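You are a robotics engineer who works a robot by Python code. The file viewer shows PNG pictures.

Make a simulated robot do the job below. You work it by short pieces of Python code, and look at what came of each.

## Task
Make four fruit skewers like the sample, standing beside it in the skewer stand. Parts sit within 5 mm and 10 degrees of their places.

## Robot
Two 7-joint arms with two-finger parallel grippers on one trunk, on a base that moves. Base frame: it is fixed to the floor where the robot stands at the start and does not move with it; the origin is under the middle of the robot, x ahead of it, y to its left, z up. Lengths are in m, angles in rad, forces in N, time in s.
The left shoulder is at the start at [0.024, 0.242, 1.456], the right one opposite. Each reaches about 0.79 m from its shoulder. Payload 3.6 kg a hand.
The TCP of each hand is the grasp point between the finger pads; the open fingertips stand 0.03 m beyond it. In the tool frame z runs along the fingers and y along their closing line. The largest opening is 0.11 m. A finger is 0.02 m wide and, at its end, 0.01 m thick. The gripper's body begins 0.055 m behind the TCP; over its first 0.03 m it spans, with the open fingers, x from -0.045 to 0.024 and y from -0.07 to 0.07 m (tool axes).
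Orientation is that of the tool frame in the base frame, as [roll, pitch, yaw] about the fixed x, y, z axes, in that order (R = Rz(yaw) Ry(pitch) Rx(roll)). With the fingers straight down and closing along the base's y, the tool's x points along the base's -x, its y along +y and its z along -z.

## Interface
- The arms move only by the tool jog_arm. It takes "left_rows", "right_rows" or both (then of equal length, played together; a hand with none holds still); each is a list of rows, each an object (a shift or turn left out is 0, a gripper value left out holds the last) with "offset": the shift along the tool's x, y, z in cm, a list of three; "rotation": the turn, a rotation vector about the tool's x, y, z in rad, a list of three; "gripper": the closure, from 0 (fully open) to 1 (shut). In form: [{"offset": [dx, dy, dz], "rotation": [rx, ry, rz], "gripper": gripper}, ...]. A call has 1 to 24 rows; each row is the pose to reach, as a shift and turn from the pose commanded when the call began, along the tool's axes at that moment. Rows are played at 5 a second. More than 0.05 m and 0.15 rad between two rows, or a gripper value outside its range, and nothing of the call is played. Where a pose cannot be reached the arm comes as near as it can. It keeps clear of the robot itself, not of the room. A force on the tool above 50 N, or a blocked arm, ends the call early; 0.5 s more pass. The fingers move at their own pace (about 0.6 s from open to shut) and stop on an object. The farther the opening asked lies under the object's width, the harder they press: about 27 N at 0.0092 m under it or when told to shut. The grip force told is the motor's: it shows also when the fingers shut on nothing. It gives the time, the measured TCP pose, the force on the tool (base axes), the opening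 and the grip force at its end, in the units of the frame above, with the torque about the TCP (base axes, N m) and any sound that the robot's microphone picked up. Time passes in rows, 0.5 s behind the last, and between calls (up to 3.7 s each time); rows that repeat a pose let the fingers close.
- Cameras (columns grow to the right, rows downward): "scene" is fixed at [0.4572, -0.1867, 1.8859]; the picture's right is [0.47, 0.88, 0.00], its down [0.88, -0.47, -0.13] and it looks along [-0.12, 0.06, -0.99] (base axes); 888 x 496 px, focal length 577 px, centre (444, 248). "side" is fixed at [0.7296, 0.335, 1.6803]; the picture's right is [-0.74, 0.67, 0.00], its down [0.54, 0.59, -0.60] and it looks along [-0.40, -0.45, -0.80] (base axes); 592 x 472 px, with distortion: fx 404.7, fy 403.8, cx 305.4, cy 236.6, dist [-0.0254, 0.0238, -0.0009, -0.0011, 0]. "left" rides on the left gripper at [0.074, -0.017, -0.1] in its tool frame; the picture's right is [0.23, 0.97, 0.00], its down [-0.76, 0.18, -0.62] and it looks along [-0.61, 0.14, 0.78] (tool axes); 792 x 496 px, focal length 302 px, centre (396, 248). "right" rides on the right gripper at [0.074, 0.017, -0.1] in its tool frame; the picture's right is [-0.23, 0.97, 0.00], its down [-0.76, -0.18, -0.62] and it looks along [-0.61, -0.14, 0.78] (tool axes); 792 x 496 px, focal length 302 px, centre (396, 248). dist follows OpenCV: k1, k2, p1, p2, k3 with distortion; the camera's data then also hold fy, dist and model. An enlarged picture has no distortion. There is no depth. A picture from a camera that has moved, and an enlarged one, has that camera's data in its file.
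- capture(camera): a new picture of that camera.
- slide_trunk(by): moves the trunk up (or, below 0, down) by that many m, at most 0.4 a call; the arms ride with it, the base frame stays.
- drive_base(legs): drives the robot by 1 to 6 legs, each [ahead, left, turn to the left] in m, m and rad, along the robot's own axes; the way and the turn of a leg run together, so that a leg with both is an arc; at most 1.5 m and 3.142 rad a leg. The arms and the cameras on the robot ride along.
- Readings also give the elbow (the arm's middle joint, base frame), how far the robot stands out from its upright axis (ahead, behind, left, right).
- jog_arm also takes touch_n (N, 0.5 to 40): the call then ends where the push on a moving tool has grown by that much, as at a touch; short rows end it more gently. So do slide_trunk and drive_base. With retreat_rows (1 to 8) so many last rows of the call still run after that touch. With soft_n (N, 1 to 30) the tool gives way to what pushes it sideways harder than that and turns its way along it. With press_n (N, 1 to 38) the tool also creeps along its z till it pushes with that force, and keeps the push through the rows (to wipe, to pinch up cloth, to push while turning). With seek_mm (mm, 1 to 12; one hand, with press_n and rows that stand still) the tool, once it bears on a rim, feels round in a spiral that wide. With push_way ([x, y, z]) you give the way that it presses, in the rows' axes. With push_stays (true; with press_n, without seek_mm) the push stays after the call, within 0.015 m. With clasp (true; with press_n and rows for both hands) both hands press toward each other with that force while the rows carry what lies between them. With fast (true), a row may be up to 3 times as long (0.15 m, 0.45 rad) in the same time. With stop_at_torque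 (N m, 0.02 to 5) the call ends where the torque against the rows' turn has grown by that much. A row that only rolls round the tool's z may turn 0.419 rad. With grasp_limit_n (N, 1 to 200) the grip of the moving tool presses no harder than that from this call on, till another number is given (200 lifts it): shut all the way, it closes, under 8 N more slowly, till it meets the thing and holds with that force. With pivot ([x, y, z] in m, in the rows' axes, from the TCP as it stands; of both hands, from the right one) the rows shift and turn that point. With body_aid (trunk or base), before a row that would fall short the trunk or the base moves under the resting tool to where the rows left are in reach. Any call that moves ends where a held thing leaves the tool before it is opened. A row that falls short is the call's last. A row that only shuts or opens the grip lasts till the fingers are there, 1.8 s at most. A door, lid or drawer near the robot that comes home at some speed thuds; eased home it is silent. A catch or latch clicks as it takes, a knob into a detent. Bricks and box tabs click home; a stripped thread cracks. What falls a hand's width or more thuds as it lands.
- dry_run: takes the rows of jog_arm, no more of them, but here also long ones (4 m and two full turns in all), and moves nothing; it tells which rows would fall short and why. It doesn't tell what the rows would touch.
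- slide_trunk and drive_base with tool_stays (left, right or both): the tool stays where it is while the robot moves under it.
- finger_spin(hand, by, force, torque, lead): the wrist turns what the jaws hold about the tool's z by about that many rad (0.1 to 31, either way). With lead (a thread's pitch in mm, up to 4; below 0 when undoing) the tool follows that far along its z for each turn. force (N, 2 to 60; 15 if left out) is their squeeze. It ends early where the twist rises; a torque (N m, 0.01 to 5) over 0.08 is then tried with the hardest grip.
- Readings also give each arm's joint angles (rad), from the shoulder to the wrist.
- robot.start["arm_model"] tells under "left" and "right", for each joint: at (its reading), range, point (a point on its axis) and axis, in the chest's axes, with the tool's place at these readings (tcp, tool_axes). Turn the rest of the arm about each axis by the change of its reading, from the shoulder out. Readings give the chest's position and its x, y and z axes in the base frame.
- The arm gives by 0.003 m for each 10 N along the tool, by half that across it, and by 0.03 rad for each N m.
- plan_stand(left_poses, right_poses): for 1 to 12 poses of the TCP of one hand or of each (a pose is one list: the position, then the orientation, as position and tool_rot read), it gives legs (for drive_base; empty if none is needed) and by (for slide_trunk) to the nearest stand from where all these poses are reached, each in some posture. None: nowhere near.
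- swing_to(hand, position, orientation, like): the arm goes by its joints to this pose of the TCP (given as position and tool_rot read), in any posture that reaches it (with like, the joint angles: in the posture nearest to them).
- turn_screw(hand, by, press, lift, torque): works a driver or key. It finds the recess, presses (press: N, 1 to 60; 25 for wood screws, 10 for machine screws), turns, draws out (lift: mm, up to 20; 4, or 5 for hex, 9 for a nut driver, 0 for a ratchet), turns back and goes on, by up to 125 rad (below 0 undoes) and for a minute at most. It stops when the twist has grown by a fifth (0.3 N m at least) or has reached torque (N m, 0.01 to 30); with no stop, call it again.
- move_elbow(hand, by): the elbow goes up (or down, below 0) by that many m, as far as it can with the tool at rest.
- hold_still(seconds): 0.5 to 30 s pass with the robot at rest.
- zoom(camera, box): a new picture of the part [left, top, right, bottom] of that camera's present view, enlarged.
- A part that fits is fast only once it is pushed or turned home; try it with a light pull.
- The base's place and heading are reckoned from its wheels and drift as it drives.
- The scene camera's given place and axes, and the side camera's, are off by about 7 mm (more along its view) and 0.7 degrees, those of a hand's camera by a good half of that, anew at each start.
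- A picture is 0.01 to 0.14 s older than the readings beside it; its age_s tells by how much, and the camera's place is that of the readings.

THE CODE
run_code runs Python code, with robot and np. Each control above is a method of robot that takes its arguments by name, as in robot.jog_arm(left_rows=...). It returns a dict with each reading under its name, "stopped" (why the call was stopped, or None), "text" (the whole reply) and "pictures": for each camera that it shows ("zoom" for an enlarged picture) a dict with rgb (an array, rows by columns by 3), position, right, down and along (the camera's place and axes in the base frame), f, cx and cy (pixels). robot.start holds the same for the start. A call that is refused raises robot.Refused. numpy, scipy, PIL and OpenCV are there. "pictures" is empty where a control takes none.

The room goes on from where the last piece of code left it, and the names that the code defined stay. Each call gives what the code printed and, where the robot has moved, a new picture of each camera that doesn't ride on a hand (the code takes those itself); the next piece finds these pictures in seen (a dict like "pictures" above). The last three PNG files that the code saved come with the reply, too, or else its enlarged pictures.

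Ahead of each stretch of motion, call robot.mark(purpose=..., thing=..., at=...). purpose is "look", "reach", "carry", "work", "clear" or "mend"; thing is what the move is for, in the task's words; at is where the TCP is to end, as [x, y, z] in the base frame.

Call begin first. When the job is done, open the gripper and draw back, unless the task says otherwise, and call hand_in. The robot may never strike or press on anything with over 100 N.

Request:
begin()

```text
The code runs in /workdir/runs/start0.
time: 0.0
left_position: [0.3474, 0.0278, 1.1144]
left_tool_rot: [-3.142, -0.002, -3.141]
left_ft_force: [-0.1, -0.3, -0.3]
left_torque: [0.02, -0.01, 0.0]
left_finger_gap: 0.1099
left_grip_force: 0.1
left_joint angles: [0.859, 0.279, -1.246, 1.819, 1.717, -2.25, 2.154]
left_elbow: [0.261, 0.3018, 1.2588]
right_position: [0.1775, -0.5647, 1.1212]
right_tool_rot: [3.141, -0.001, 3.141]
right_ft_force: [0.5, -0.3, 0.1]
right_torque: [0.0, 0.02, -0.02]
right_finger_gap: 0.1098
right_grip_force: 0.1
right_joint angles: [1.079, 0.087, 1.74, 1.958, 1.401, 2.03, 0.398]
right_elbow: [0.2902, -0.2978, 1.3038]
trunk travel left (down, up): [-0.569, 0.194]
robot x, y, heading: [0.0011, 0.0011, -0.004]
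stands out: [0.406, 0.27, 0.362, 0.633]
chest position: [0.0031, -0.0001, 1.4566]
chest axes: [[0.9999, 0.0, -0.0117], [0.0, 1.0, 0.0001], [0.0117, -0.0001, 0.9999]]
at 0 s; pictures: scene, side
```

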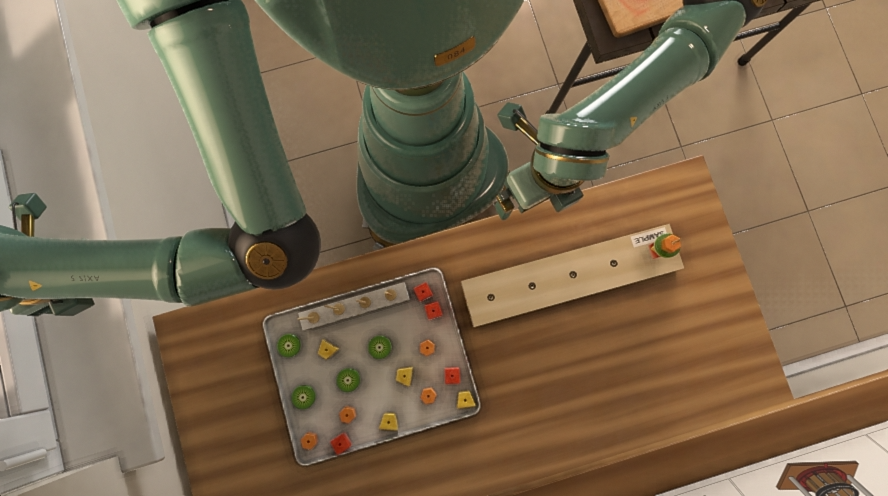

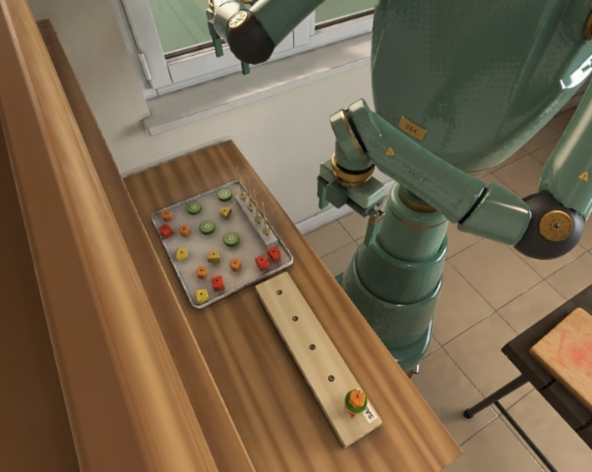

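```python
from PIL import Image
import cv2
print(robot.start.keys())
for k,v in robot.start['pictures'].items():
    print(k,{a:b for a,b in v.items() if a!='rgb'})
def z(cam,box,name):
    r=robot.zoom(camera=cam,box=box)
    p=r['pictures']['zoom']
    Image.fromarray(p['rgb']).save(name)
    print(name,p['rgb'].shape,{a:b for a,b in p.items() if a!='rgb'})
    return p
Z1=z('scene',[250,255,500,475],'z1.png')
Z2=z('scene',[590,200,710,300],'z2.png')
Z3=z('side',[310,365,400,450],'z3.png')
print(robot.start['arm_model'])
```

```text
dict_keys(['stopped', 'text', 'time', 'left_position', 'left_tool_rot', 'left_ft_force', 'left_torque', 'left_finger_gap', 'left_grip_force', 'left_joint angles', 'left_elbow', 'right_position', 'right_tool_rot', 'right_ft_force', 'right_torque', 'right_finger_gap', 'right_grip_force', 'right_joint angles', 'right_elbow', 'trunk travel left (down, up)', 'robot x, y, heading', 'stands out', 'chest position', 'chest axes', 'pictures', 'arm_model'])
scene {'position': array([ 0.4572, -0.1867,  1.8859]), 'right': array([0.4693, 0.883 , 0.    ]), 'down': array([ 0.8755, -0.4653, -0.1306]), 'along': array([-0.1153,  0.0613, -0.9914]), 'f': 577.1, 'cx': 444.0, 'cy': 248.0, 'age_s': 0.052}
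right {'position': array([ 0.1046, -0.5459,  1.2221]), 'right': array([ 2.265e-01,  9.740e-01, -7.000e-04]), 'down': array([ 0.7621, -0.1768,  0.6227]), 'along': array([ 0.6065, -0.1416, -0.7824]), 'f': 301.9, 'cx': 396.0, 'cy': 248.0, 'age_s': 0.046}
left {'position': array([0.2739, 0.0122, 1.2145]), 'right': array([-0.2268,  0.974 ,  0.0019]), 'down': array([0.7616, 0.1762, 0.6237]), 'along': array([ 0.6071,  0.1428, -0.7817]), 'f': 301.9, 'cx': 396.0, 'cy': 248.0, 'age_s': 0.048}
side {'position': array([0.7296, 0.335 , 1.6803]), 'right': array([-0.741 ,  0.6715,  0.    ]), 'down': array([ 0.5357,  0.5912, -0.6029]), 'along': array([-0.4049, -0.4467, -0.7978]), 'f': 404.7, 'cx': 305.4, 'cy': 236.6, 'fy': 403.8, 'dist': array([-0.0254,  0.0238, -0.0009, -0.0011,  0.    ]), 'model': 'radial', 'age_s': 0.029}
z1.png (496, 888, 3) {'position': array([ 0.4572, -0.1867,  1.8859]), 'right': array([0.4693, 0.883 , 0.    ]), 'down': array([ 0.8755, -0.4653, -0.1306]), 'along': array([-0.1153,  0.0613, -0.9914]), 'f': 1301.0, 'cx': 599.6, 'cy': -15.8, 'age_s': 0.052}
z2.png (496, 888, 3) {'position': array([ 0.4572, -0.1867,  1.8859]), 'right': array([0.4693, 0.883 , 0.    ]), 'down': array([ 0.8755, -0.4653, -0.1306]), 'along': array([-0.1153,  0.0613, -0.9914]), 'f': 2862.3, 'cx': -577.8, 'cy': 238.1, 'age_s': 0.052}
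z3.png (476, 592, 3) {'position': array([0.7296, 0.335 , 1.6803]), 'right': array([-0.741 ,  0.6715,  0.    ]), 'down': array([ 0.5357,  0.5912, -0.6029]), 'along': array([-0.4049, -0.4467, -0.7978]), 'f': 2227.6, 'cx': 20.2, 'cy': -710.7, 'age_s': 0.029}
{'left': {'at': [0.8594, 0.2796, -1.24582, 1.81863, 1.71688, -2.25008, 2.15461], 'range': [[-1.15192, 2.96706], [-0.40143, 2.56563], [-2.56563, 2.56563], [0.03491, 2.51327], [-2.86234, 2.86234], [-2.86234, 2.86234], [-3.00197, 3.00197]], 'point': [[0.0195, 0.1739, 0.0002], [0.0195, 0.2419, 0.0002], [0.0877, 0.2677, -0.0585], [0.2586, 0.3014, -0.1934], [0.3019, 0.2151, -0.1901], [0.3441, 0.0289, -0.1464], [0.3447, 0.0289, -0.2014]], 'axis': [[0.0, -1.0, 0.0001], [0.6527, 0.0001, 0.7577], [-0.7282, -0.2759, 0.6273], [-0.5518, -0.3069, -0.7755], [-0.2155, 0.9507, -0.223], [-0.7284, 0.4765, 0.4923], [-0.0111, -0.0004, 0.9999]], 'slides': [False, False, False, False, False, False, False], 'tcp': [0.3462, 0.029, -0.3364], 'tool_axes': [[-0.9999, -0.0008, -0.0111], [-0.0008, 1.0, 0.0004], [0.0111, 0.0004, -0.9999]]}, 'right': {'at': [1.07914, 0.08657, 1.74044, 1.95739, 1.40167, 2.02895, 0.39794], 'range': [[-1.15192, 2.96706], [-0.40143, 2.56563], [-2.56563, 2.56563], [0.03491, 2.51327], [-2.86234, 2.86234], [-2.86234, 2.86234], [-3.00197, 3.00197]], 'point': [[0.0195, -0.1735, 0.0003], [0.0195, -0.2415, 0.0003], [0.1017, -0.2496, -0.0437], [0.289, -0.2971, -0.1495], [0.2673, -0.3911, -0.1564], [0.1744, -0.5628, -0.1413], [0.175, -0.5628, -0.1963]], 'axis': [[0.0, -1.0, 0.0001], [-0.4719, -0.0001, -0.8817], [0.8784, -0.0865, -0.4701], [-0.4522, 0.1681, -0.8759], [-0.4746, -0.8769, 0.0767], [0.3413, -0.7985, -0.4959], [0.0112, -0.0006, -0.9999]], 'slides': [False, False, False, False, False, False, False], 'tcp': [0.1765, -0.5629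, -0.3313], 'tool_axes': [[-0.9999, -0.0001, -0.0112], [-0.0001, 1.0, -0.0006], [0.0112, -0.0006, -0.9999]]}}
at 0 s; pictures: z1.png, z2.png, z3.png
```

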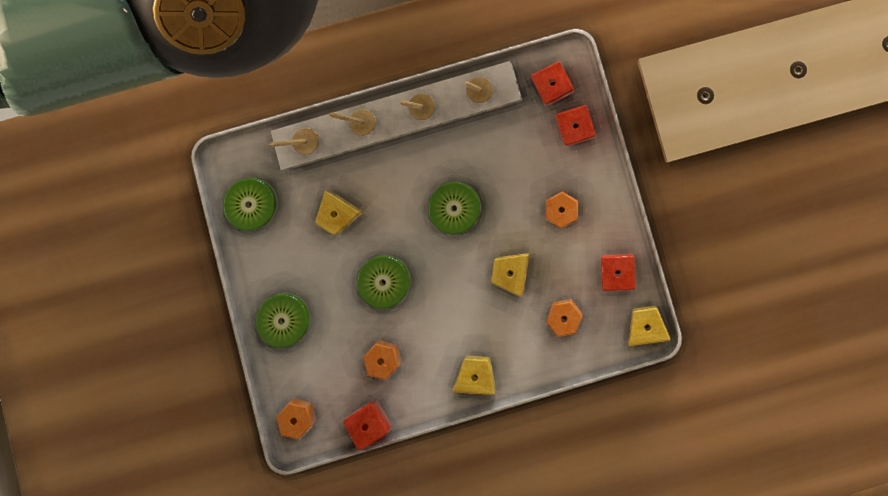

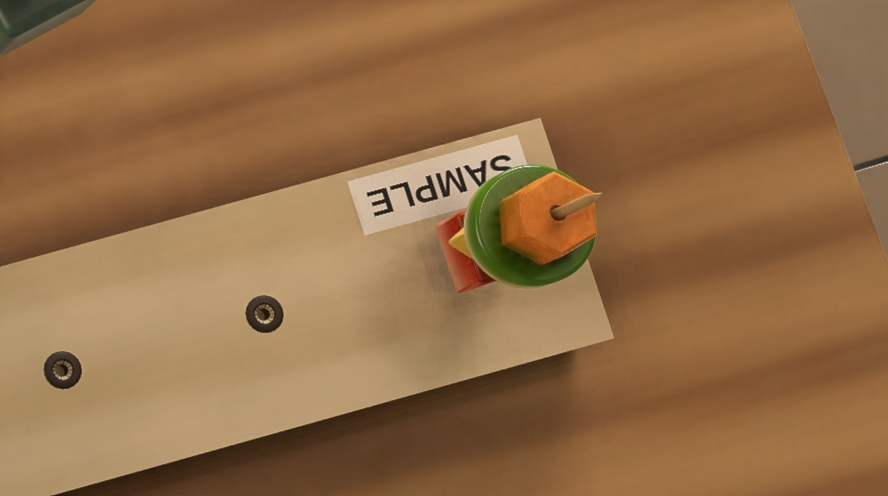

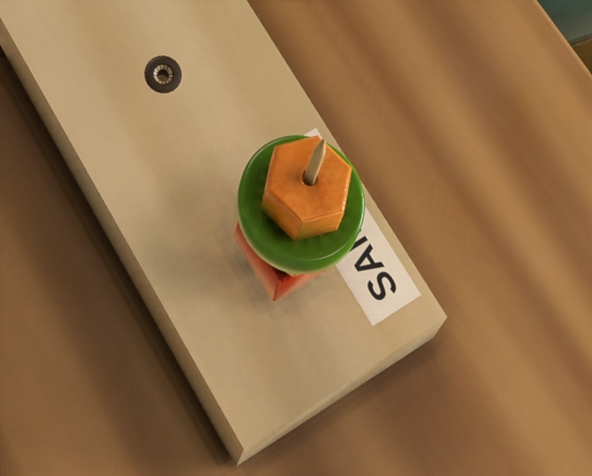

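```python
def cap(cam,name=None):
    p=robot.capture(camera=cam)['pictures'][cam]
    if name: Image.fromarray(p['rgb']).save(name)
    return p
L0=cap('left','l0.png'); R0=cap('right','r0.png')
Z4=z('side',[205,160,305,280],'z4.png')
```

```text
z4.png (476, 592, 3) {'position': array([0.7296, 0.335 , 1.6803]), 'right': array([-0.741 ,  0.6715,  0.    ]), 'down': array([ 0.5357,  0.5912, -0.6029]), 'along': array([-0.4049, -0.4467, -0.7978]), 'f': 1599.8, 'cx': 495.4, 'cy': 303.8, 'age_s': 0.029}
at 0 s; pictures: l0.png, r0.png, z4.png
```

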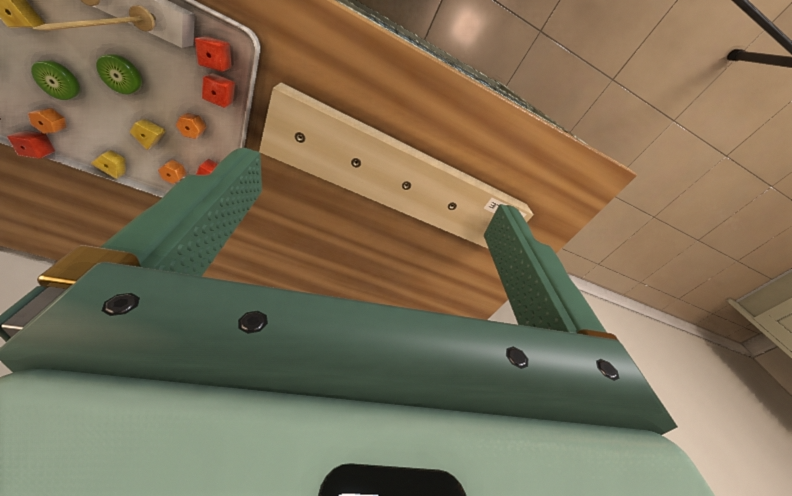

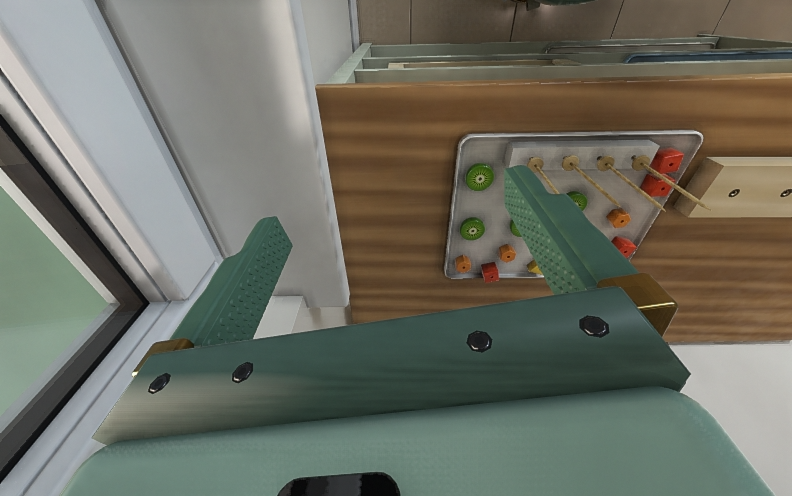

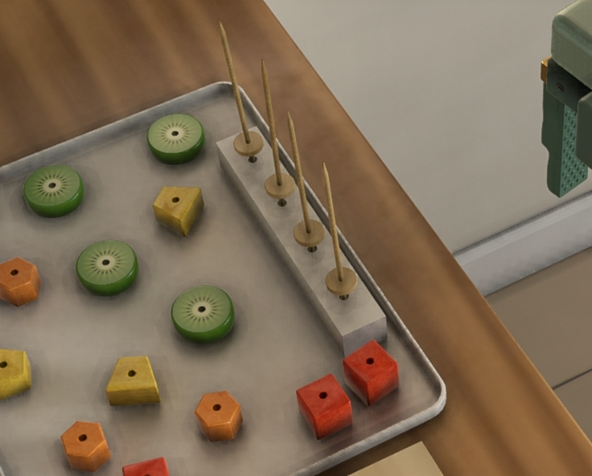

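```python
Z5=z('side',[232,162,287,250],'z5.png')
Z6=z('right',[510,130,730,240],'z6.png')
Z7=z('left',[0,0,260,200],'z7.png')
```

```text
z5.png (476, 592, 3) {'position': array([0.7296, 0.335 , 1.6803]), 'right': array([-0.741 ,  0.6715,  0.    ]), 'down': array([ 0.5357,  0.5912, -0.6029]), 'along': array([-0.4049, -0.4467, -0.7978]), 'f': 2185.2, 'cx': 543.7, 'cy': 403.7, 'age_s': 0.029}
z6.png (496, 792, 3) {'position': array([ 0.1046, -0.5459,  1.2221]), 'right': array([ 2.265e-01,  9.740e-01, -7.000e-04]), 'down': array([ 0.7621, -0.1768,  0.6227]), 'along': array([ 0.6065, -0.1416, -0.7824]), 'f': 1086.7, 'cx': -410.4, 'cy': 474.8, 'age_s': 0.046}
z7.png (496, 792, 3) {'position': array([0.2739, 0.0122, 1.2145]), 'right': array([-0.2268,  0.974 ,  0.0019]), 'down': array([0.7616, 0.1762, 0.6237]), 'along': array([ 0.6071,  0.1428, -0.7817]), 'f': 748.6, 'cx': 982.1, 'cy': 615.0, 'age_s': 0.048}
at 0 s; pictures: z5.png, z6.png, z7.png
```

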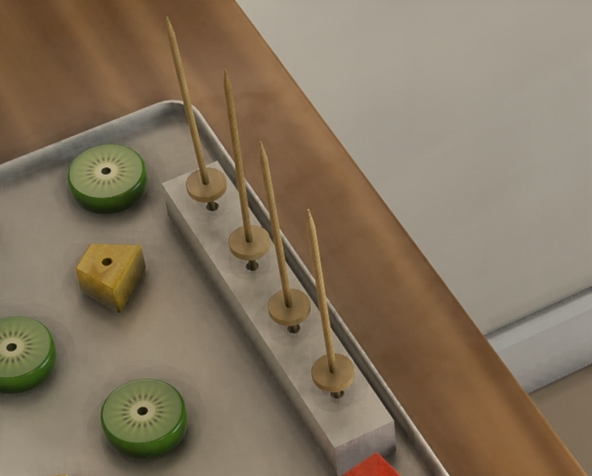

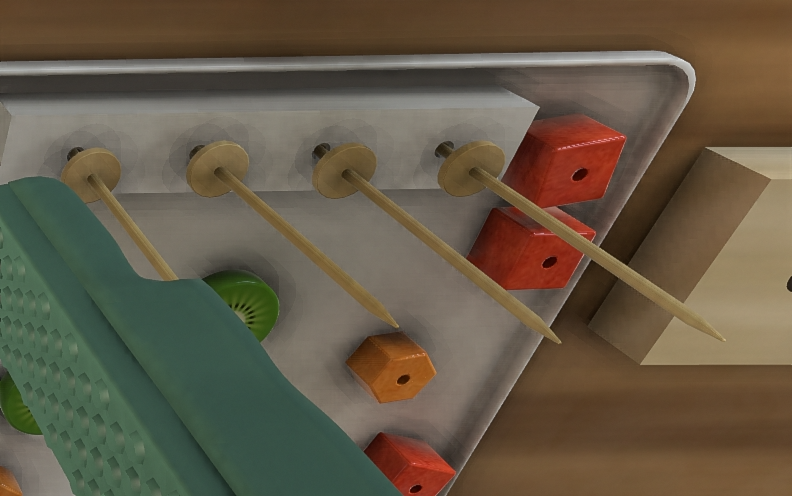

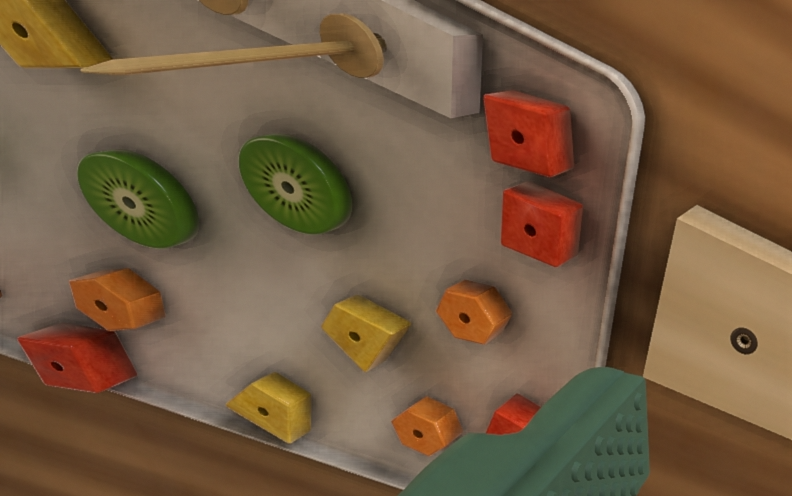

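```python
def ray(p,u,v):
    if 'dist' in p:
        K=np.array([[p['f'],0,p['cx']],[0,p['fy'],p['cy']],[0,0,1]])
        x,y=cv2.undistortPoints(np.array([[[u,v]]],float),K,np.array(p['dist']))[0,0]
    else:
        x=(u-p['cx'])/p['f']; y=(v-p['cy'])/p['f']
    d=p['right']*x+p['down']*y+p['along']
    return np.array(p['position'],float),d/np.linalg.norm(d)
def tri(obs):
    A=np.zeros((3,3));b=np.zeros(3);rs=[ray(*o) for o in obs]
    for o,d in rs:
        M=np.eye(3)-np.outer(d,d);A+=M;b+=M@o
    X=np.linalg.solve(A,b)
    return X,[round(1000*np.linalg.norm(np.cross(X-o,d)),1) for o,d in rs]
def onz(p,u,v,zz):
    o,d=ray(p,u,v);return o+d*(zz-o[2])/d[2]
def proj(p,X):
    d=np.array(X)-p['position'];c=np.array([d@p['right'],d@p['down'],d@p['along']])
    return np.array([p['f']*c[0]/c[2]+p['cx'],p['f']*c[1]/c[2]+p['cy']])
np.set_printoptions(precision=4,suppress=True,linewidth=150)
print('red1',tri([(Z1,553,83),(Z4,370,361),(Z6,579,175),(Z7,517,137)]))
print('red2',tri([(Z1,576,126),(Z4,322,394),(Z6,549,262),(Z7,530,230)]))
print('or1',tri([(Z1,562,210),(Z4,217,408),(Z6,403,380),(Z7,464,318)]))
print('kiwi1',tri([(Z1,454,208),(Z4,202,309),(Z7,288,187)]))
print('tip4',tri([(Z1,466,82),(Z5,309,209),(Z6,725,340),(Z7,82,70)]))
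print('disc4',tri([(Z1,480,90),(Z5,333,371),(Z6,476,171),(Z7,349,47)]))
print('tip3',tri([(Z1,401,102),(Z5,262,141),(Z6,560,342)]))
print('tip2',tri([(Z1,331,114),(Z5,226,69),(Z6,398,327)]))
print('tip1',tri([(Z1,270,144),(Z5,168,17)]))
print('hole4 holder',tri([(Z5,337,393),(Z6,444,150)]))
S0=robot.start['pictures']['scene'];D0=robot.start['pictures']['side']
print('h1',tri([(Z1,705,95),(D0,279,292),(Z7,744,340),(R0,734,193)]))
print('h2',tri([(Z1,798,70),(D0,295,318),(L0,356,162)]))
print('h3',tri([(Z2,62,370),(D0,312,347),(L0,406,185)]))
print('h4',tri([(Z2,264,314),(Z3,163,74),(L0,452,206)]))
print('stip',tri([(Z2,601,194),(Z3,324,139)]))
print('s orange hole',tri([(Z2,558,212),(Z3,310,178)]))
print('stand corners',tri([(Z2,541,119),(Z3,447,317)]),tri([(Z2,613,338),(Z3,241,450)]))
```

```text
red1 (array([ 0.3755, -0.1903,  0.7899]), [np.float64(10.2), np.float64(5.6), np.float64(2.9), np.float64(8.6)])
red2 (array([ 0.4167, -0.1903,  0.7899]), [np.float64(9.8), np.float64(5.1), np.float64(3.0), np.float64(8.1)])
or1 (array([ 0.4736, -0.2338,  0.7839]), [np.float64(8.9), np.float64(6.2), np.float64(2.9), np.float64(8.5)])
kiwi1 (array([ 0.4284, -0.3173,  0.7692]), [np.float64(9.9), np.float64(5.9), np.float64(8.2)])
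tip4 (array([ 0.3551, -0.2462,  0.9321]), [np.float64(9.2), np.float64(5.5), np.float64(2.1), np.float64(8.6)])
disc4 (array([ 0.3533, -0.246 ,  0.8087]), [np.float64(10.5), np.float64(5.5), np.float64(2.8), np.float64(9.2)])
tip3 (array([ 0.3484, -0.2927,  0.9306]), [np.float64(7.5), np.float64(6.0), np.float64(1.5)])
tip2 (array([ 0.3319, -0.3424,  0.9301]), [np.float64(7.4), np.float64(6.0), np.float64(1.5)])
tip1 (array([ 0.3313, -0.3918,  0.9302]), [np.float64(6.6), np.float64(6.6)])
hole4 holder (array([ 0.3523, -0.2419,  0.7884]), [np.float64(1.8), np.float64(1.8)])
h1 (array([ 0.4467, -0.0818,  0.7931]), [np.float64(8.2), np.float64(4.8), np.float64(6.6), np.float64(3.7)])
h2 (array([ 0.4649, -0.0032,  0.7834]), [np.float64(7.9), np.float64(6.4), np.float64(2.3)])
h3 (array([0.4837, 0.0779, 0.7831]), [np.float64(7.0), np.float64(6.2), np.float64(1.2)])
h4 (array([0.5018, 0.1591, 0.7849]), [np.float64(7.5), np.float64(6.4), np.float64(1.2)])
stip (array([0.5142, 0.2365, 0.9263]), [np.float64(6.7), np.float64(6.7)])
s orange hole (array([0.5154, 0.2372, 0.886 ]), [np.float64(6.6), np.float64(6.6)])
stand corners (array([0.4866, 0.2934, 0.7849]), [np.float64(7.4), np.float64(7.4)]) (array([0.5743, 0.2736, 0.7829]), [np.float64(6.3), np.float64(6.3)])
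at 0 s; pictures: none, as the robot has not moved
```

```python
Z8=z('side',[300,130,420,240],'z8.png')
Z9=z('scene',[470,85,630,225],'z9.png')
Z10=z('scene',[630,220,700,275],'z10.png')
```

```text
z8.png (476, 592, 3) {'position': array([0.7296, 0.335 , 1.6803]), 'right': array([-0.741 ,  0.6715,  0.    ]), 'down': array([ 0.5357,  0.5912, -0.6029]), 'along': array([-0.4049, -0.4467, -0.7978]), 'f': 1742.9, 'cx': 59.6, 'cy': 461.3, 'age_s': 0.029}
z9.png (496, 888, 3) {'position': array([ 0.4572, -0.1867,  1.8859]), 'right': array([0.4693, 0.883 , 0.    ]), 'down': array([ 0.8755, -0.4653, -0.1306]), 'along': array([-0.1153,  0.0613, -0.9914]), 'f': 2044.5, 'cx': 68.5, 'cy': 577.5, 'age_s': 0.052}
z10.png (496, 888, 3) {'position': array([ 0.4572, -0.1867,  1.8859]), 'right': array([0.4693, 0.883 , 0.    ]), 'down': array([ 0.8755, -0.4653, -0.1306]), 'along': array([-0.1153,  0.0613, -0.9914]), 'f': 5204.2, 'cx': -1549.0, 'cy': 252.5, 'age_s': 0.052}
at 0 s; pictures: z8.png, z9.png, z10.png
```

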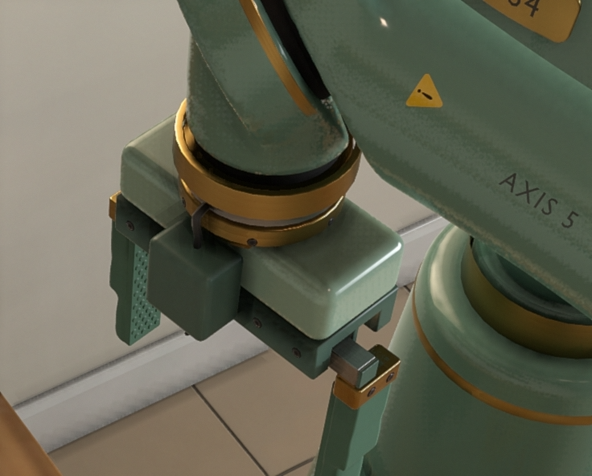

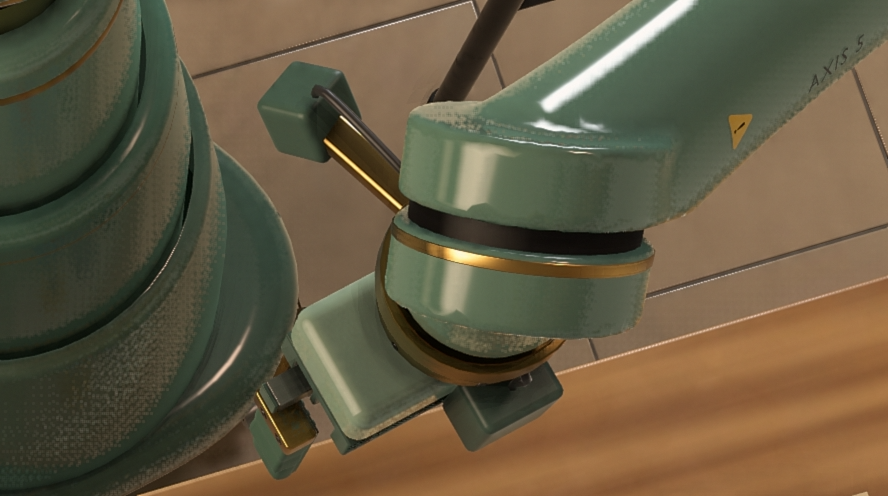

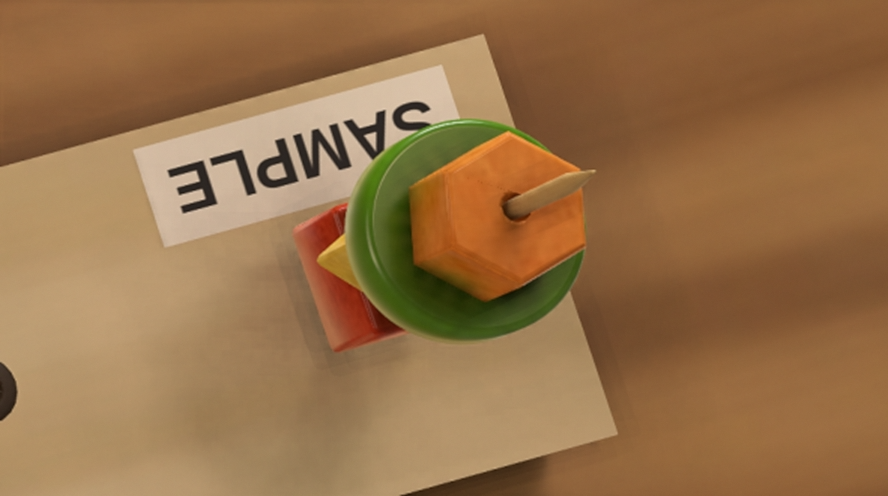

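```python
from scipy.spatial.transform import Rotation as Rot
from scipy.optimize import least_squares
from scipy import ndimage as ndi
SIZE={'scene':(888,496),'side':(592,472),'left':(792,496),'right':(792,496)}
def zat(cam,u,v,k=6):
    W,H=SIZE[cam];w=W/k;h=H/k
    l=int(round(min(max(u-w/2,0),W-w)));t=int(round(min(max(v-h/2,0),H-h)))
    return robot.zoom(camera=cam,box=[l,t,min(W,l+int(round(w))),min(H,t+int(round(h)))])['pictures']['zoom']
def crop(p,uv,r=60,s=2):
    u,v=int(round(uv[0])),int(round(uv[1]))
    im=np.pad(p['rgb'],((r+400,r+400),(r+400,r+400),(0,0)))
    u=int(np.clip(u,-399,p['rgb'].shape[1]+399));v=int(np.clip(v,-399,p['rgb'].shape[0]+399))
    c=im[v+400:v+400+2*r,u+400:u+400+2*r]
    return cv2.resize(c,None,fx=s,fy=s,interpolation=cv2.INTER_CUBIC)
def sheet(ims,name,cols=4):
    h,w=ims[0].shape[:2];rows=(len(ims)+cols-1)//cols
    S=np.zeros((rows*h,cols*w,3),np.uint8)
    for i,im in enumerate(ims): S[i//cols*h:i//cols*h+h,i%cols*w:i%cols*w+w]=im
    Image.fromarray(S).save(name)
z1pts={'R1':(553,83),'R2':(576,126),'R3':(618,272),'R4':(368,427),
'Y1':(334,214),'Y2':(510,273),'Y3':(474,377),'Y4':(647,327),
'K1':(454,208),'K2':(382,282),'K3':(281,321),'K4':(248,205),
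'O1':(562,210),'O2':(564,319),'O3':(381,362),'O4':(294,421)}
def conv(pa,uv,pb):
    o,d=ray(pa,*uv);return proj(pb,o+d)
SZ={};ims=[]
for n,uv in z1pts.items():
    u,v=conv(Z1,uv,S0);p=zat('scene',u,v);SZ[n]=(p,conv(Z1,uv,p))
    ims.append(crop(p,SZ[n][1],80,1.5))
sheet(ims,'s.png')
```

```text
at 0 s; pictures: s.png
```

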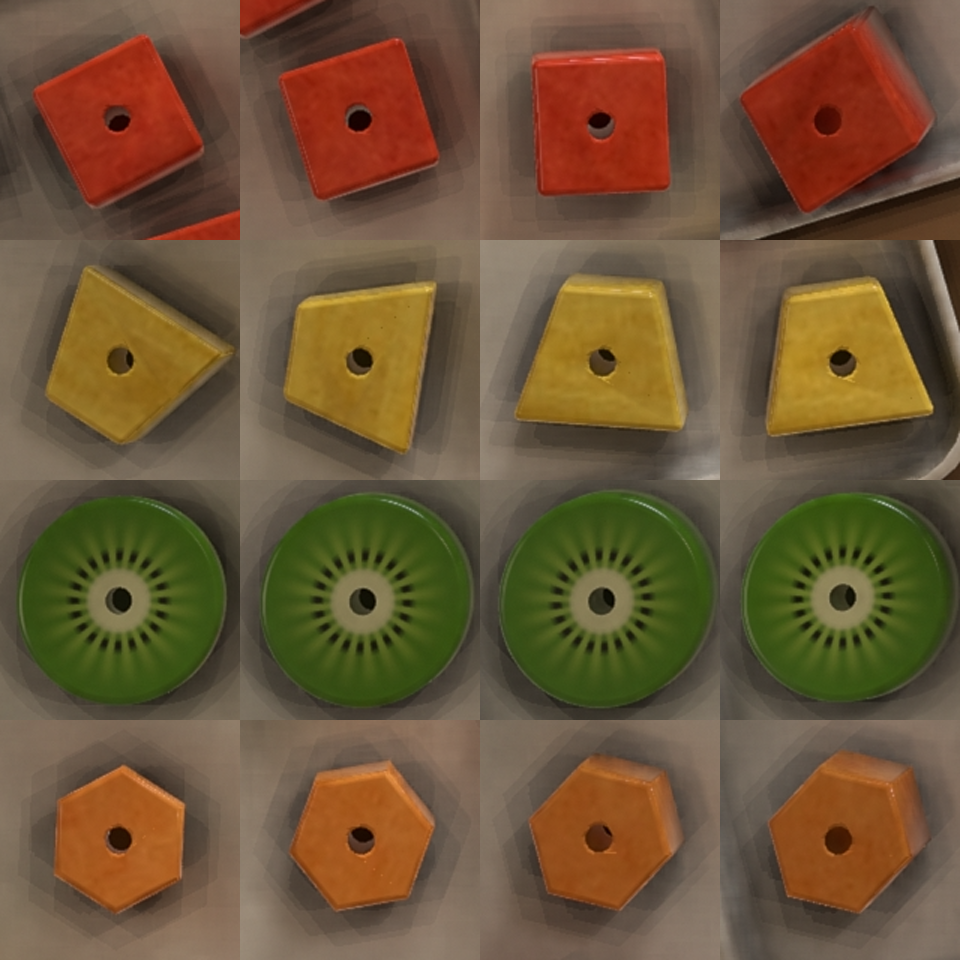

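```python
def projN(p,X):
    d=np.atleast_2d(X)-p['position'];c=d@np.array([p['right'],p['down'],p['along']]).T
    x=c[:,0]/c[:,2];y=c[:,1]/c[:,2]
    if 'dist' in p:
        k1,k2,p1,p2,k3=p['dist'];r2=x*x+y*y;s=1+k1*r2+k2*r2*r2
        x,y=x*s+2*p1*x*y+p2*(r2+2*x*x),y*s+p1*(r2+2*y*y)+2*p2*x*y
        return np.c_[p['f']*x+p['cx'],p['fy']*y+p['cy']]
    return np.c_[p['f']*x+p['cx'],p['f']*y+p['cy']]
def proj(p,X): return projN(p,X)[0]
def samp(im,uv):
    return np.stack([ndi.map_coordinates(im[...,c],[uv[...,1],uv[...,0]],order=1,mode='nearest') for c in range(im.shape[2])],-1)
def circ_fit(p,X,r,search=12,nrm=(0,0,1),sign=1,w=None):
    """find the rim of a round hole (darker inside for sign=1) near X; gives the pixel of its centre"""
    nrm=np.array(nrm,float);a=np.cross(nrm,[1,0.01,0]);a/=np.linalg.norm(a);b=np.cross(nrm,a)
    t=np.linspace(0,2*np.pi,48,endpoint=False)
    c0=proj(p,X);E=projN(p,X+r*(np.outer(np.cos(t),a)+np.outer(np.sin(t),b)))-c0
    T=np.roll(E,-1,0)-np.roll(E,1,0);N=np.c_[T[:,1],-T[:,0]];N/=np.linalg.norm(N,axis=1)[:,None];N*=np.sign((N*E).sum(1))[:,None]
    rp=np.linalg.norm(E,axis=1).mean();w=w or max(1.0,0.13*rp)
    g=ndi.gaussian_filter(np.log(p['rgb'].astype(float).max(2)+25),0.7)[...,None]
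    def sc(C):
        P=C[:,None,:]+E[None]
        d=sign*(samp(g,P+w*N)-samp(g,P-w*N))[...,0]
        return (np.sign(d)*np.sqrt(np.abs(d))).mean(1)
    c=c0.copy()
    for st,n in((max(1.0,rp/8),search),(0.25,max(1.5,rp/6))):
        gx=np.arange(-n,n+1e-6,st);C=c+np.stack(np.meshgrid(gx,gx),-1).reshape(-1,2)
        s=sc(C);c=C[s.argmax()]
    return c,s.max(),E
def draw(p,polys,uv,r=60,s=2,pts=()):
    im=crop(p,uv,r,s).copy();o=np.round(uv)-r
    for P in polys:
        Q=((np.array(P)-o+0.5)*s-0.5)
        for q in Q: cv2.circle(im,(int(round(q[0])),int(round(q[1]))),0,(0,255,255),-1)
    for q in pts:
        q=((np.array(q)-o+0.5)*s-0.5);cv2.drawMarker(im,(int(round(q[0])),int(round(q[1]))),(0,255,255),cv2.MARKER_CROSS,7,1)
    return im
TOP={'R':0.788,'Y':0.784,'K':0.774,'O':0.783}
OBS=[] # (name, cam key, picture, pixel)
ims=[];X0={}
for n,(p,uv) in SZ.items():
    X=onz(p,*uv,TOP[n[0]]);c,s,E=circ_fit(p,X,0.0029,6);OBS.append((n,'scene',p,c));X0[n]=onz(p,*c,TOP[n[0]])
    ims.append(draw(p,[c+E],c,20,4))
for n,(pa,uv) in {'H1':(Z1,(705,95)),'H2':(Z1,(798,70)),'H3':(Z2,(62,370)),'H4':(Z2,(264,314))}.items():
    p=zat('scene',*conv(pa,uv,S0));X=onz(pa,*uv,0.785);c,s,E=circ_fit(p,X,0.007,6);OBS.append((n,'scene',p,c));X0[n]=onz(p,*c,0.785)
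    ims.append(draw(p,[c+E],c,40,2))
sheet(ims,'s.png',5)
for n in X0: print(n,X0[n],proj(D0,X0[n]).round(),proj(L0,X0[n]).round(),proj(R0,X0[n]).round())
```

```text
R1 [ 0.3843 -0.1933  0.788 ] [269. 252.] [212.  71.] [664. 169.]
R2 [ 0.4251 -0.1928  0.788 ] [257. 260.] [217. 105.] [656. 193.]
R3 [ 0.5496 -0.2184  0.788 ] [212. 281.] [210. 186.] [621. 254.]
R4 [ 0.5613 -0.4582  0.788 ] [160. 229.] [ 37. 159.] [490. 279.]
Y1 [ 0.3958 -0.4054  0.784 ] [220. 211.] [22. 34.] [519. 202.]
Y2 [ 0.5078 -0.298   0.784 ] [208. 254.] [148. 147.] [578. 243.]
Y3 [ 0.5688 -0.3624  0.784 ] [176. 252.] [113. 176.] [539. 272.]
Y4 [ 0.6    -0.2179  0.784 ] [196. 294.] [216. 211.] [615. 272.]
K1 [ 0.4383 -0.316   0.774 ] [226. 239.] [124.  90.] [570. 210.]
K2 [ 0.4649 -0.3965  0.774 ] [202. 227.] [64. 97.] [521. 231.]
K3 [ 0.4534 -0.4853  0.774 ] [189. 208.] [-19.  70.] [471. 235.]
K4 [ 0.3542 -0.4674  0.774 ] [220. 194.] [-56. -29.] [478. 185.]
O1 [ 0.482 -0.236  0.783] [230. 263.] [192. 139.] [617. 225.]
O2 [ 0.5617 -0.2756  0.783 ] [196. 271.] [174. 183.] [586. 262.]
O3 [ 0.521 -0.425  0.783] [179. 229.] [ 53. 136.] [507. 260.]
O4 [ 0.5299 -0.5091  0.783 ] [161. 214.] [-13. 128.] [463. 270.]
H1 [ 0.4548 -0.0842  0.785 ] [274. 294.] [301. 145.] [723. 194.]
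H2 [ 0.4725 -0.0045  0.785 ] [290. 320.] [355. 169.] [774. 194.]
H3 [0.4903 0.0752 0.785 ] [307. 349.] [403. 190.] [825. 194.]
H4 [0.5081 0.1549 0.785 ] [325. 380.] [448. 209.] [876. 193.]
at 0 s; pictures: s.png
```

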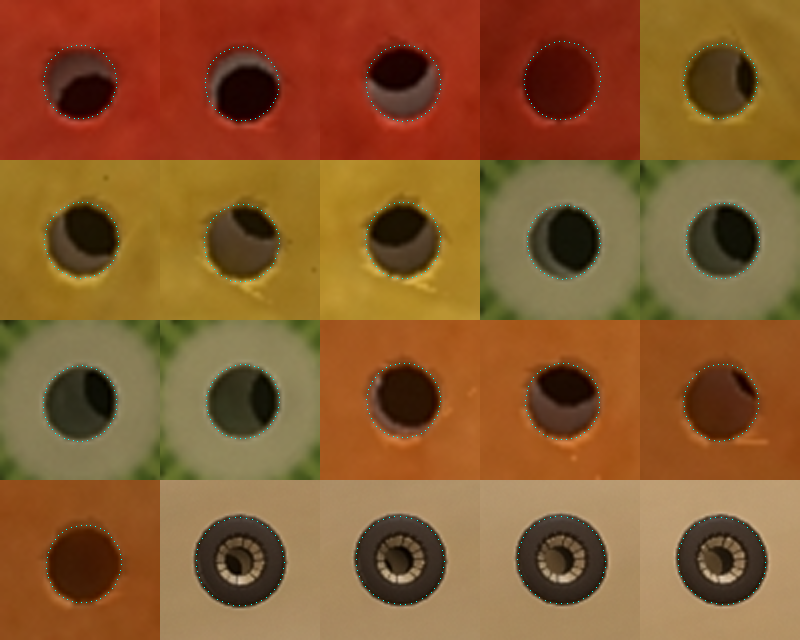

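```python
def frame(p): 
    M=np.array([p['right'],p['down'],p['along']]).T;U,_,Vt=np.linalg.svd(M);return U@Vt
CAL={k:np.zeros(6) for k in SIZE}
def fix(p,cam,cal=None):
    c=CAL[cam] if cal is None else cal
    M=frame(p);M2=M@Rot.from_rotvec(c[3:]).as_matrix()
    q=dict(p);q['position']=np.array(p['position'])+M@c[:3];q['right'],q['down'],q['along']=M2.T
    return q
PRI={'scene':(0.006,0.008),'side':(0.006,0.008),'left':(0.003,0.005),'right':(0.003,0.005)}
def BA(obs,X0,extra=None,verbose=True):
    names=sorted({o[0] for o in obs});cams=list(SIZE);idx={n:i for i,n in enumerate(names)}
    groups={}
    for o in obs: groups.setdefault((id(o[2]),o[1]),[]).append(o)
    G=[(g[0][2],g[0][1],[idx[o[0]] for o in g],np.array([o[3] for o in g],float),np.array([(o[4] if len(o)>4 else 0.0002) for o in g]),g) for g in groups.values()]
    def res(x,det=False):
        cal={k:x[6*i:6*i+6] for i,k in enumerate(cams)};P=x[24:].reshape(-1,3);r=[];D=[]
        for p,cam,ii,uv,sg,g in G:
            q=fix(p,cam,cal[cam]);dist=(P[ii]-q['position'])@q['along']
            e=(projN(q,P[ii])-uv)/p['f']*dist[:,None];r.append((e/sg[:,None]).ravel())
            if det: D+=[(o[0],cam,ee*1000) for o,ee in zip(g,e)]
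        for k in cams: r.append(cal[k][:3]/PRI[k][0]);r.append(cal[k][3:]/PRI[k][1])
        if extra: r.append(extra({n:P[i] for n,i in idx.items()},cal))
        return D if det else np.concatenate(r)
    x0=np.r_[np.concatenate([CAL[k] for k in cams]),np.concatenate([X0[n] for n in names])]
    s=least_squares(res,x0,loss='soft_l1',f_scale=2.0,x_scale=0.001)
    for i,k in enumerate(cams): CAL[k]=s.x[6*i:6*i+6]
    P={n:s.x[24+3*i:27+3*i] for n,i in idx.items()};D=res(s.x,True)
    if verbose:
        for k in cams:
            e=np.array([d[2] for d in D if d[1]==k]);print(k,CAL[k]*1000,len(e),'rms mm',np.sqrt((e**2).mean()).round(3) if len(e) else None)
        print('worst',[(d[0],d[1],d[2].round(2)) for d in sorted(D,key=lambda d:-np.linalg.norm(d[2]))[:5]])
    return P
MAN=[('R1','side',Z4,(370,361)),('R1','right',Z6,(579,175)),('R1','left',Z7,(517,137)),
('R2','side',Z4,(322,394)),('R2','right',Z6,(549,262)),('R2','left',Z7,(530,230)),
('O1','side',Z4,(217,408)),('O1','right',Z6,(403,380)),('O1','left',Z7,(464,318)),
('K1','side',Z4,(202,309)),('K1','left',Z7,(288,187)),('K2','side',Z4,(106,262)),('K2','left',Z7,(129,202)),
('K4','side',Z4,(175,133)),('K4','right',R0,(480,178)),('K3','side',Z4,(52,185)),('K3','right',R0,(472,229)),
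('R4','left',Z7,(57,366)),('O3','left',Z7,(101,305)),('Y1','left',Z7,(20,30)),('Y3','left',Z7,(263,411)),
('H1','side',D0,(279,292)),('H1','left',Z7,(744,340)),('H1','right',R0,(734,193)),('H2','side',D0,(295,318)),('H2','left',L0,(356,162)),
('H3','side',D0,(312,347)),('H3','left',L0,(406,185)),('H4','side',Z3,(163,74)),('H4','left',L0,(452,206))]
def flat(P,cal):
    r=[]
    for t in 'RYKOH':
        zz=[v[2] for n,v in P.items() if n[0]==t and len(n)==2]
        if len(zz)>1: r+=list((np.array(zz)-np.mean(zz))/0.0002)
    return np.array(r)
P=BA(OBS+[m+(0.001,) for m in MAN],X0,flat)
ims=[];NEW=[]
for cam,full in(('side',D0),('left',L0),('right',R0)):
    for n in P:
        if cam=='left' and n in('K3','K4','O4','R3','Y4'):continue
        if cam=='right' and n in('H3','H4','Y1','Y2','Y3','Y4','K2','O2','K1'):continue
        u,v=proj(fix(full,cam),P[n]);p=zat(cam,u,v);q=fix(p,cam)
        c,s,E=circ_fit(q,P[n],0.007 if n[0]=='H' else 0.0029,6)
        NEW.append((n,cam,p,c));im=draw(p,[c+E],c,40,1.5);cv2.putText(im,f'{n}{cam[0]} {s:.2f}',(2,12),0,0.4,(255,255,255));ims.append(im)
sheet(ims,'s.png',8)
```

```text
scene [-1.8563 -5.6041 -7.4079  8.5803  0.1295  6.9408] 20 rms mm 0.019
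side [-1.9514 -2.8387  3.8256  2.2245  1.3967  3.3634] 11 rms mm 0.43
left [-0.6288  0.9159  3.712  -2.2272  5.5502 -0.0466] 13 rms mm 0.26
right [ 0.75   -0.8204 -1.2989  0.1789  1.2459 -6.0898] 6 rms mm 0.594
worst [('K3', 'right', array([0.46, 1.61])), ('O1', 'side', array([-0.6 , -0.86])), ('H1', 'side', array([0.7 , 0.38])), ('H2', 'side', array([-0.03,  0.77])), ('H4', 'side', array([-0.69, -0.3 ]))]
at 0 s; pictures: s.png
```

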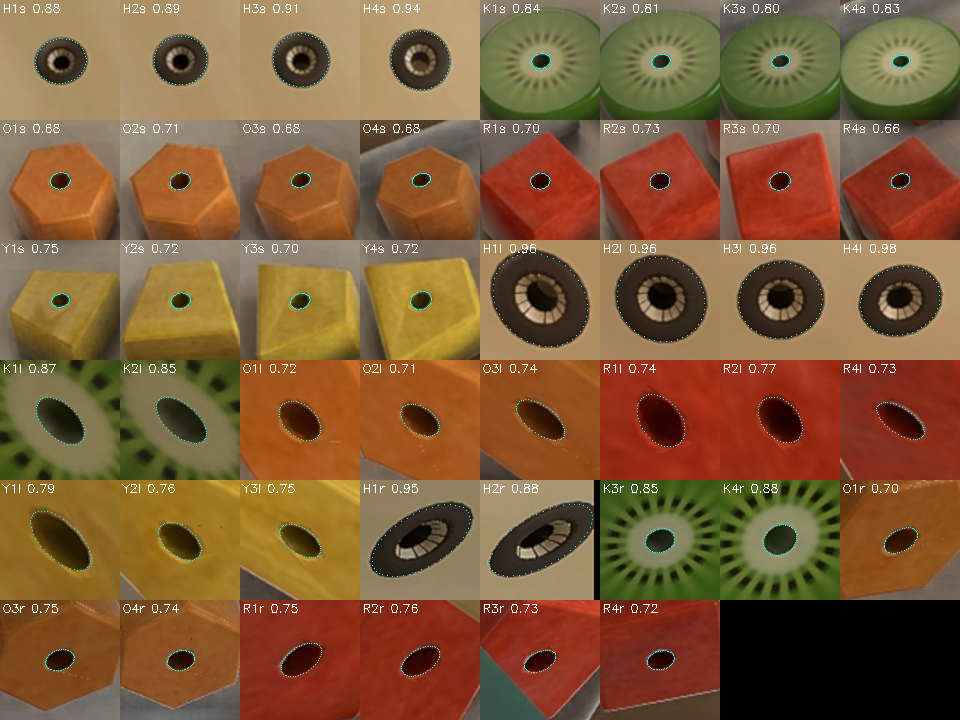

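```python
OBS+=NEW
P=BA(OBS,P,flat)
for n in P: print(n,P[n])
def T(obs): 
    X,r=tri([(fix(p,c),u,v) for c,p,u,v in obs]);return X,[float(a) for a in r]
tips={4:T([('scene',Z1,466,82),('side',Z5,309,209),('right',Z6,725,340),('left',Z7,82,70)]),
3:T([('scene',Z1,401,102),('side',Z5,262,141),('right',Z6,560,342)]),
2:T([('scene',Z1,331,114),('side',Z5,226,69),('right',Z6,398,327)]),
1:T([('scene',Z1,270,144),('side',Z5,168,17)])}
discs={4:T([('scene',Z1,480,90),('side',Z5,333,371),('right',Z6,476,171),('left',Z7,349,47)]),
3:T([('scene',Z1,422,107),('side',Z5,289,305),('right',Z6,347,173)]),
2:T([('scene',Z1,362,122),('side',Z5,249,240),('right',Z6,220,171)]),
1:T([('scene',Z1,305,141),('side',Z5,206,183),('right',Z6,92,177)])}
for k in tips: print(k,tips[k],discs[k])
print('holder hole',T([('side',Z5,337,393),('right',Z6,444,150)]),T([('side',Z5,294,328),('right',Z6,321,151)]))
print('stip',T([('scene',Z2,601,194),('side',Z3,324,139)]),T([('scene',Z2,558,212),('side',Z3,310,178)]))
print('stand corners',T([('scene',Z2,541,119),('side',Z3,447,317)]),T([('scene',Z2,613,338),('side',Z3,241,450)]))
print('stand bottom',T([('scene',Z2,575,350),('side',Z3,238,465)]))
for uv in[(153,316),(703,157),(792,398)]: print('table',onz(fix(S0,'scene'),*uv,0.755))
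for uv in[(263,318),(441,267),(481,411),(298,466)]: print('tray',onz(fix(S0,'scene'),*uv,0.77))
for uv in[(592,62),(690,30)]: print('side table',onz(fix(S0,'scene'),*uv,0.75))
print('side table corner',T([('scene',S0,596,62),('side',D0,502,349)]))
```

```text
scene [-4.7766 -4.7025 -7.2994 10.5785  3.8442  4.7459] 20 rms mm 0.058
side [-5.8836 -7.2554  0.9503 -0.8513  6.2867  0.0945] 20 rms mm 0.049
left [-0.0548  1.2508  2.795  -1.5471  7.8959 -1.8236] 15 rms mm 0.027
right [ 1.6851 -2.1756 -0.072   0.7326  4.7513 -2.2643] 11 rms mm 0.046
worst [('R4', 'scene', array([-0.19,  0.09])), ('R2', 'scene', array([0.05, 0.15])), ('K3', 'right', array([-0.07,  0.1 ])), ('R2', 'side', array([ 0.1 , -0.05])), ('H1', 'side', array([0.08, 0.08]))]
H1 [ 0.4412 -0.0787  0.7994]
H2 [0.4593 0.0007 0.7993]
H3 [0.4775 0.0801 0.7992]
H4 [0.4955 0.1595 0.7993]
K1 [ 0.4234 -0.3098  0.7805]
K2 [ 0.4496 -0.3903  0.7805]
K3 [ 0.4376 -0.4788  0.7804]
K4 [ 0.3385 -0.4606  0.7805]
O1 [ 0.4675 -0.23    0.7894]
O2 [ 0.547  -0.27    0.7894]
O3 [ 0.5055 -0.419   0.7894]
O4 [ 0.5139 -0.5029  0.7895]
R1 [ 0.3702 -0.1869  0.7954]
R2 [ 0.411  -0.1866  0.7954]
R3 [ 0.5353 -0.2128  0.7954]
R4 [ 0.5455 -0.4523  0.7954]
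Y1 [ 0.3804 -0.3996  0.7874]
Y2 [ 0.4932 -0.2924  0.7874]
Y3 [ 0.5538 -0.3571  0.7874]
Y4 [ 0.586  -0.2125  0.7874]
4 (array([ 0.3506, -0.2432,  0.9356]), [0.4, 0.1, 0.3, 0.3]) (array([ 0.3485, -0.2425,  0.8135]), [0.3, 0.2, 0.3, 0.3])
3 (array([ 0.3404, -0.2919,  0.9352]), [0.4, 0.5, 0.3]) (array([ 0.3382, -0.2913,  0.8131]), [0.3, 0.3, 0.1])
2 (array([ 0.3238, -0.3414,  0.9351]), [0.7, 0.6, 0.5]) (array([ 0.326 , -0.3404,  0.8134]), [0.2, 0.1, 0.1])
1 (array([ 0.3225, -0.3897,  0.9356]), [0.2, 0.2]) (array([ 0.3177, -0.3889,  0.8127]), [0.1, 0.1, 0.1])
holder hole (array([ 0.3474, -0.2427,  0.7937]), [0.1, 0.1]) (array([ 0.3369, -0.2913,  0.7934]), [0.1, 0.1])
stip (array([0.5086, 0.2361, 0.9394]), [0.2, 0.2]) (array([0.5095, 0.237 , 0.8995]), [0.1, 0.1])
stand corners (array([0.4806, 0.2934, 0.7997]), [0.3, 0.3]) (array([0.5677, 0.2732, 0.7983]), [0.4, 0.4])
stand bottom (array([0.567 , 0.2731, 0.7632]), [1.1, 1.1])
table [ 0.1592 -0.6744  0.755 ]
table [0.3957 0.4457 0.755 ]
table [0.8847 0.3429 0.755 ]
tray [ 0.2671 -0.4828  0.77  ]
tray [ 0.3427 -0.1331  0.77  ]
tray [ 0.6197 -0.1961  0.77  ]
tray [ 0.5451 -0.5446  0.77  ]
side table [0.1096 0.352  0.75  ]
side table [0.1458 0.5715 0.75  ]
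side table corner (array([0.1   , 0.3814, 0.7042]), [0.0, 0.0])
at 0 s; pictures: none, as the robot has not moved
```

```python
HT={'R':0.028,'Y':0.020,'K':0.013,'O':0.022}
def outline(t,d):
    if t=='R': return np.array([[1,1],[-1,1],[-1,-1],[1,-1]])*d[0]
    if t=='O': return np.array([[np.cos(a),np.sin(a)] for a in np.radians(30+60*np.arange(6))])*d[0]/np.cos(np.pi/6)
    if t=='K': return np.array([[np.cos(a),np.sin(a)] for a in np.radians(10*np.arange(36))])*d[0]
    if t=='Y': return np.array([[d[0],d[2]],[-d[1],d[3]],[-d[1],-d[3]],[d[0],-d[2]]]) # +x: long side
def prism(t,d,top,yaw):
    o=outline(t,d);c,s=np.cos(yaw),np.sin(yaw);o=o@np.array([[c,s],[-s,c]])+top[:2]
    return np.r_[np.c_[o,np.full(len(o),top[2]-0.0007)],np.c_[o,np.full(len(o),top[2]-HT[t]+0.0007)]]
def contour(p,uv):
    hsv=cv2.cvtColor(p['rgb'],cv2.COLOR_RGB2HSV);m=(ndi.gaussian_filter(hsv[...,1].astype(float),0.8)>150)
    m=ndi.binary_fill_holes(ndi.binary_opening(m,iterations=2));lab,_=ndi.label(m);m=lab==lab[int(uv[1]),int(uv[0])]
    return max(cv2.findContours(m.astype(np.uint8),cv2.RETR_EXTERNAL,cv2.CHAIN_APPROX_NONE)[0],key=len)[:,0].astype(float)
from scipy.spatial import ConvexHull
def sd(pts,Q):
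    e=ConvexHull(Q).equations;return (pts@e[:,:2].T+e[:,2]).max(1)
D0s={'R':[0.014],'O':[0.0133],'K':[0.022],'Y':[0.0145,0.0145,0.018,0.010]}
YAW={};ims=[]
for n,(p,uv) in SZ.items():
    t=n[0];q=fix(p,'scene');C=contour(p,uv);best=None
    for y0 in np.radians({'R':[0,30,60],'O':[0,20,40],'K':[0],'Y':np.arange(0,360,30)}[t]):
        s=least_squares(lambda x:np.r_[sd(C,projN(q,prism(t,x[1:],P[n],x[0])))+0.5,(x[1:]-D0s[t])/0.0005],np.r_[y0,D0s[t]],loss='soft_l1',x_scale=[0.05]+[0.001]*len(D0s[t]))
        if best is None or s.cost<best.cost:best=s
    YAW[n]=best.x[0];print(n,round(np.degrees(best.x[0])%{'R':90,'O':60,'K':1,'Y':360}[t],1),best.x[1:]*1000,round(best.cost))
    ims.append(draw(p,[C[::4]],uv,80,1.5,projN(q,prism(t,best.x[1:],P[n],best.x[0])) if t!='K' else ()))
sheet(ims,'s.png')
ROW=np.arctan2(*(P['H4']-P['H1'])[1::-1]);print('row',np.degrees(ROW))
```

```text
R1 89.0 [13.8693] 195
R2 79.3 [13.9838] 148
R3 63.8 [13.8245] 241
R4 3.7 [13.407] 988
Y1 120.3 [10.7369 14.6173 16.6117  9.1523] 163
Y2 52.6 [12.1778 14.5458 17.1483  9.4594] 107
Y3 326.8 [12.8672 13.2781 16.6002  9.9353] 237
Y4 340.6 [12.8256 13.6856 17.529   9.9265] 223
K1 0.1 [21.3042] 187
K2 0.8 [21.0816] 350
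K3 0.4 [20.8975] 513
K4 0.2 [20.7109] 506
O1 58.2 [13.2829] 58
O2 40.7 [13.0294] 192
O3 18.9 [12.9573] 382
O4 19.1 [12.8609] 514
row 77.15923993267481
at 0 s; pictures: s.png
```

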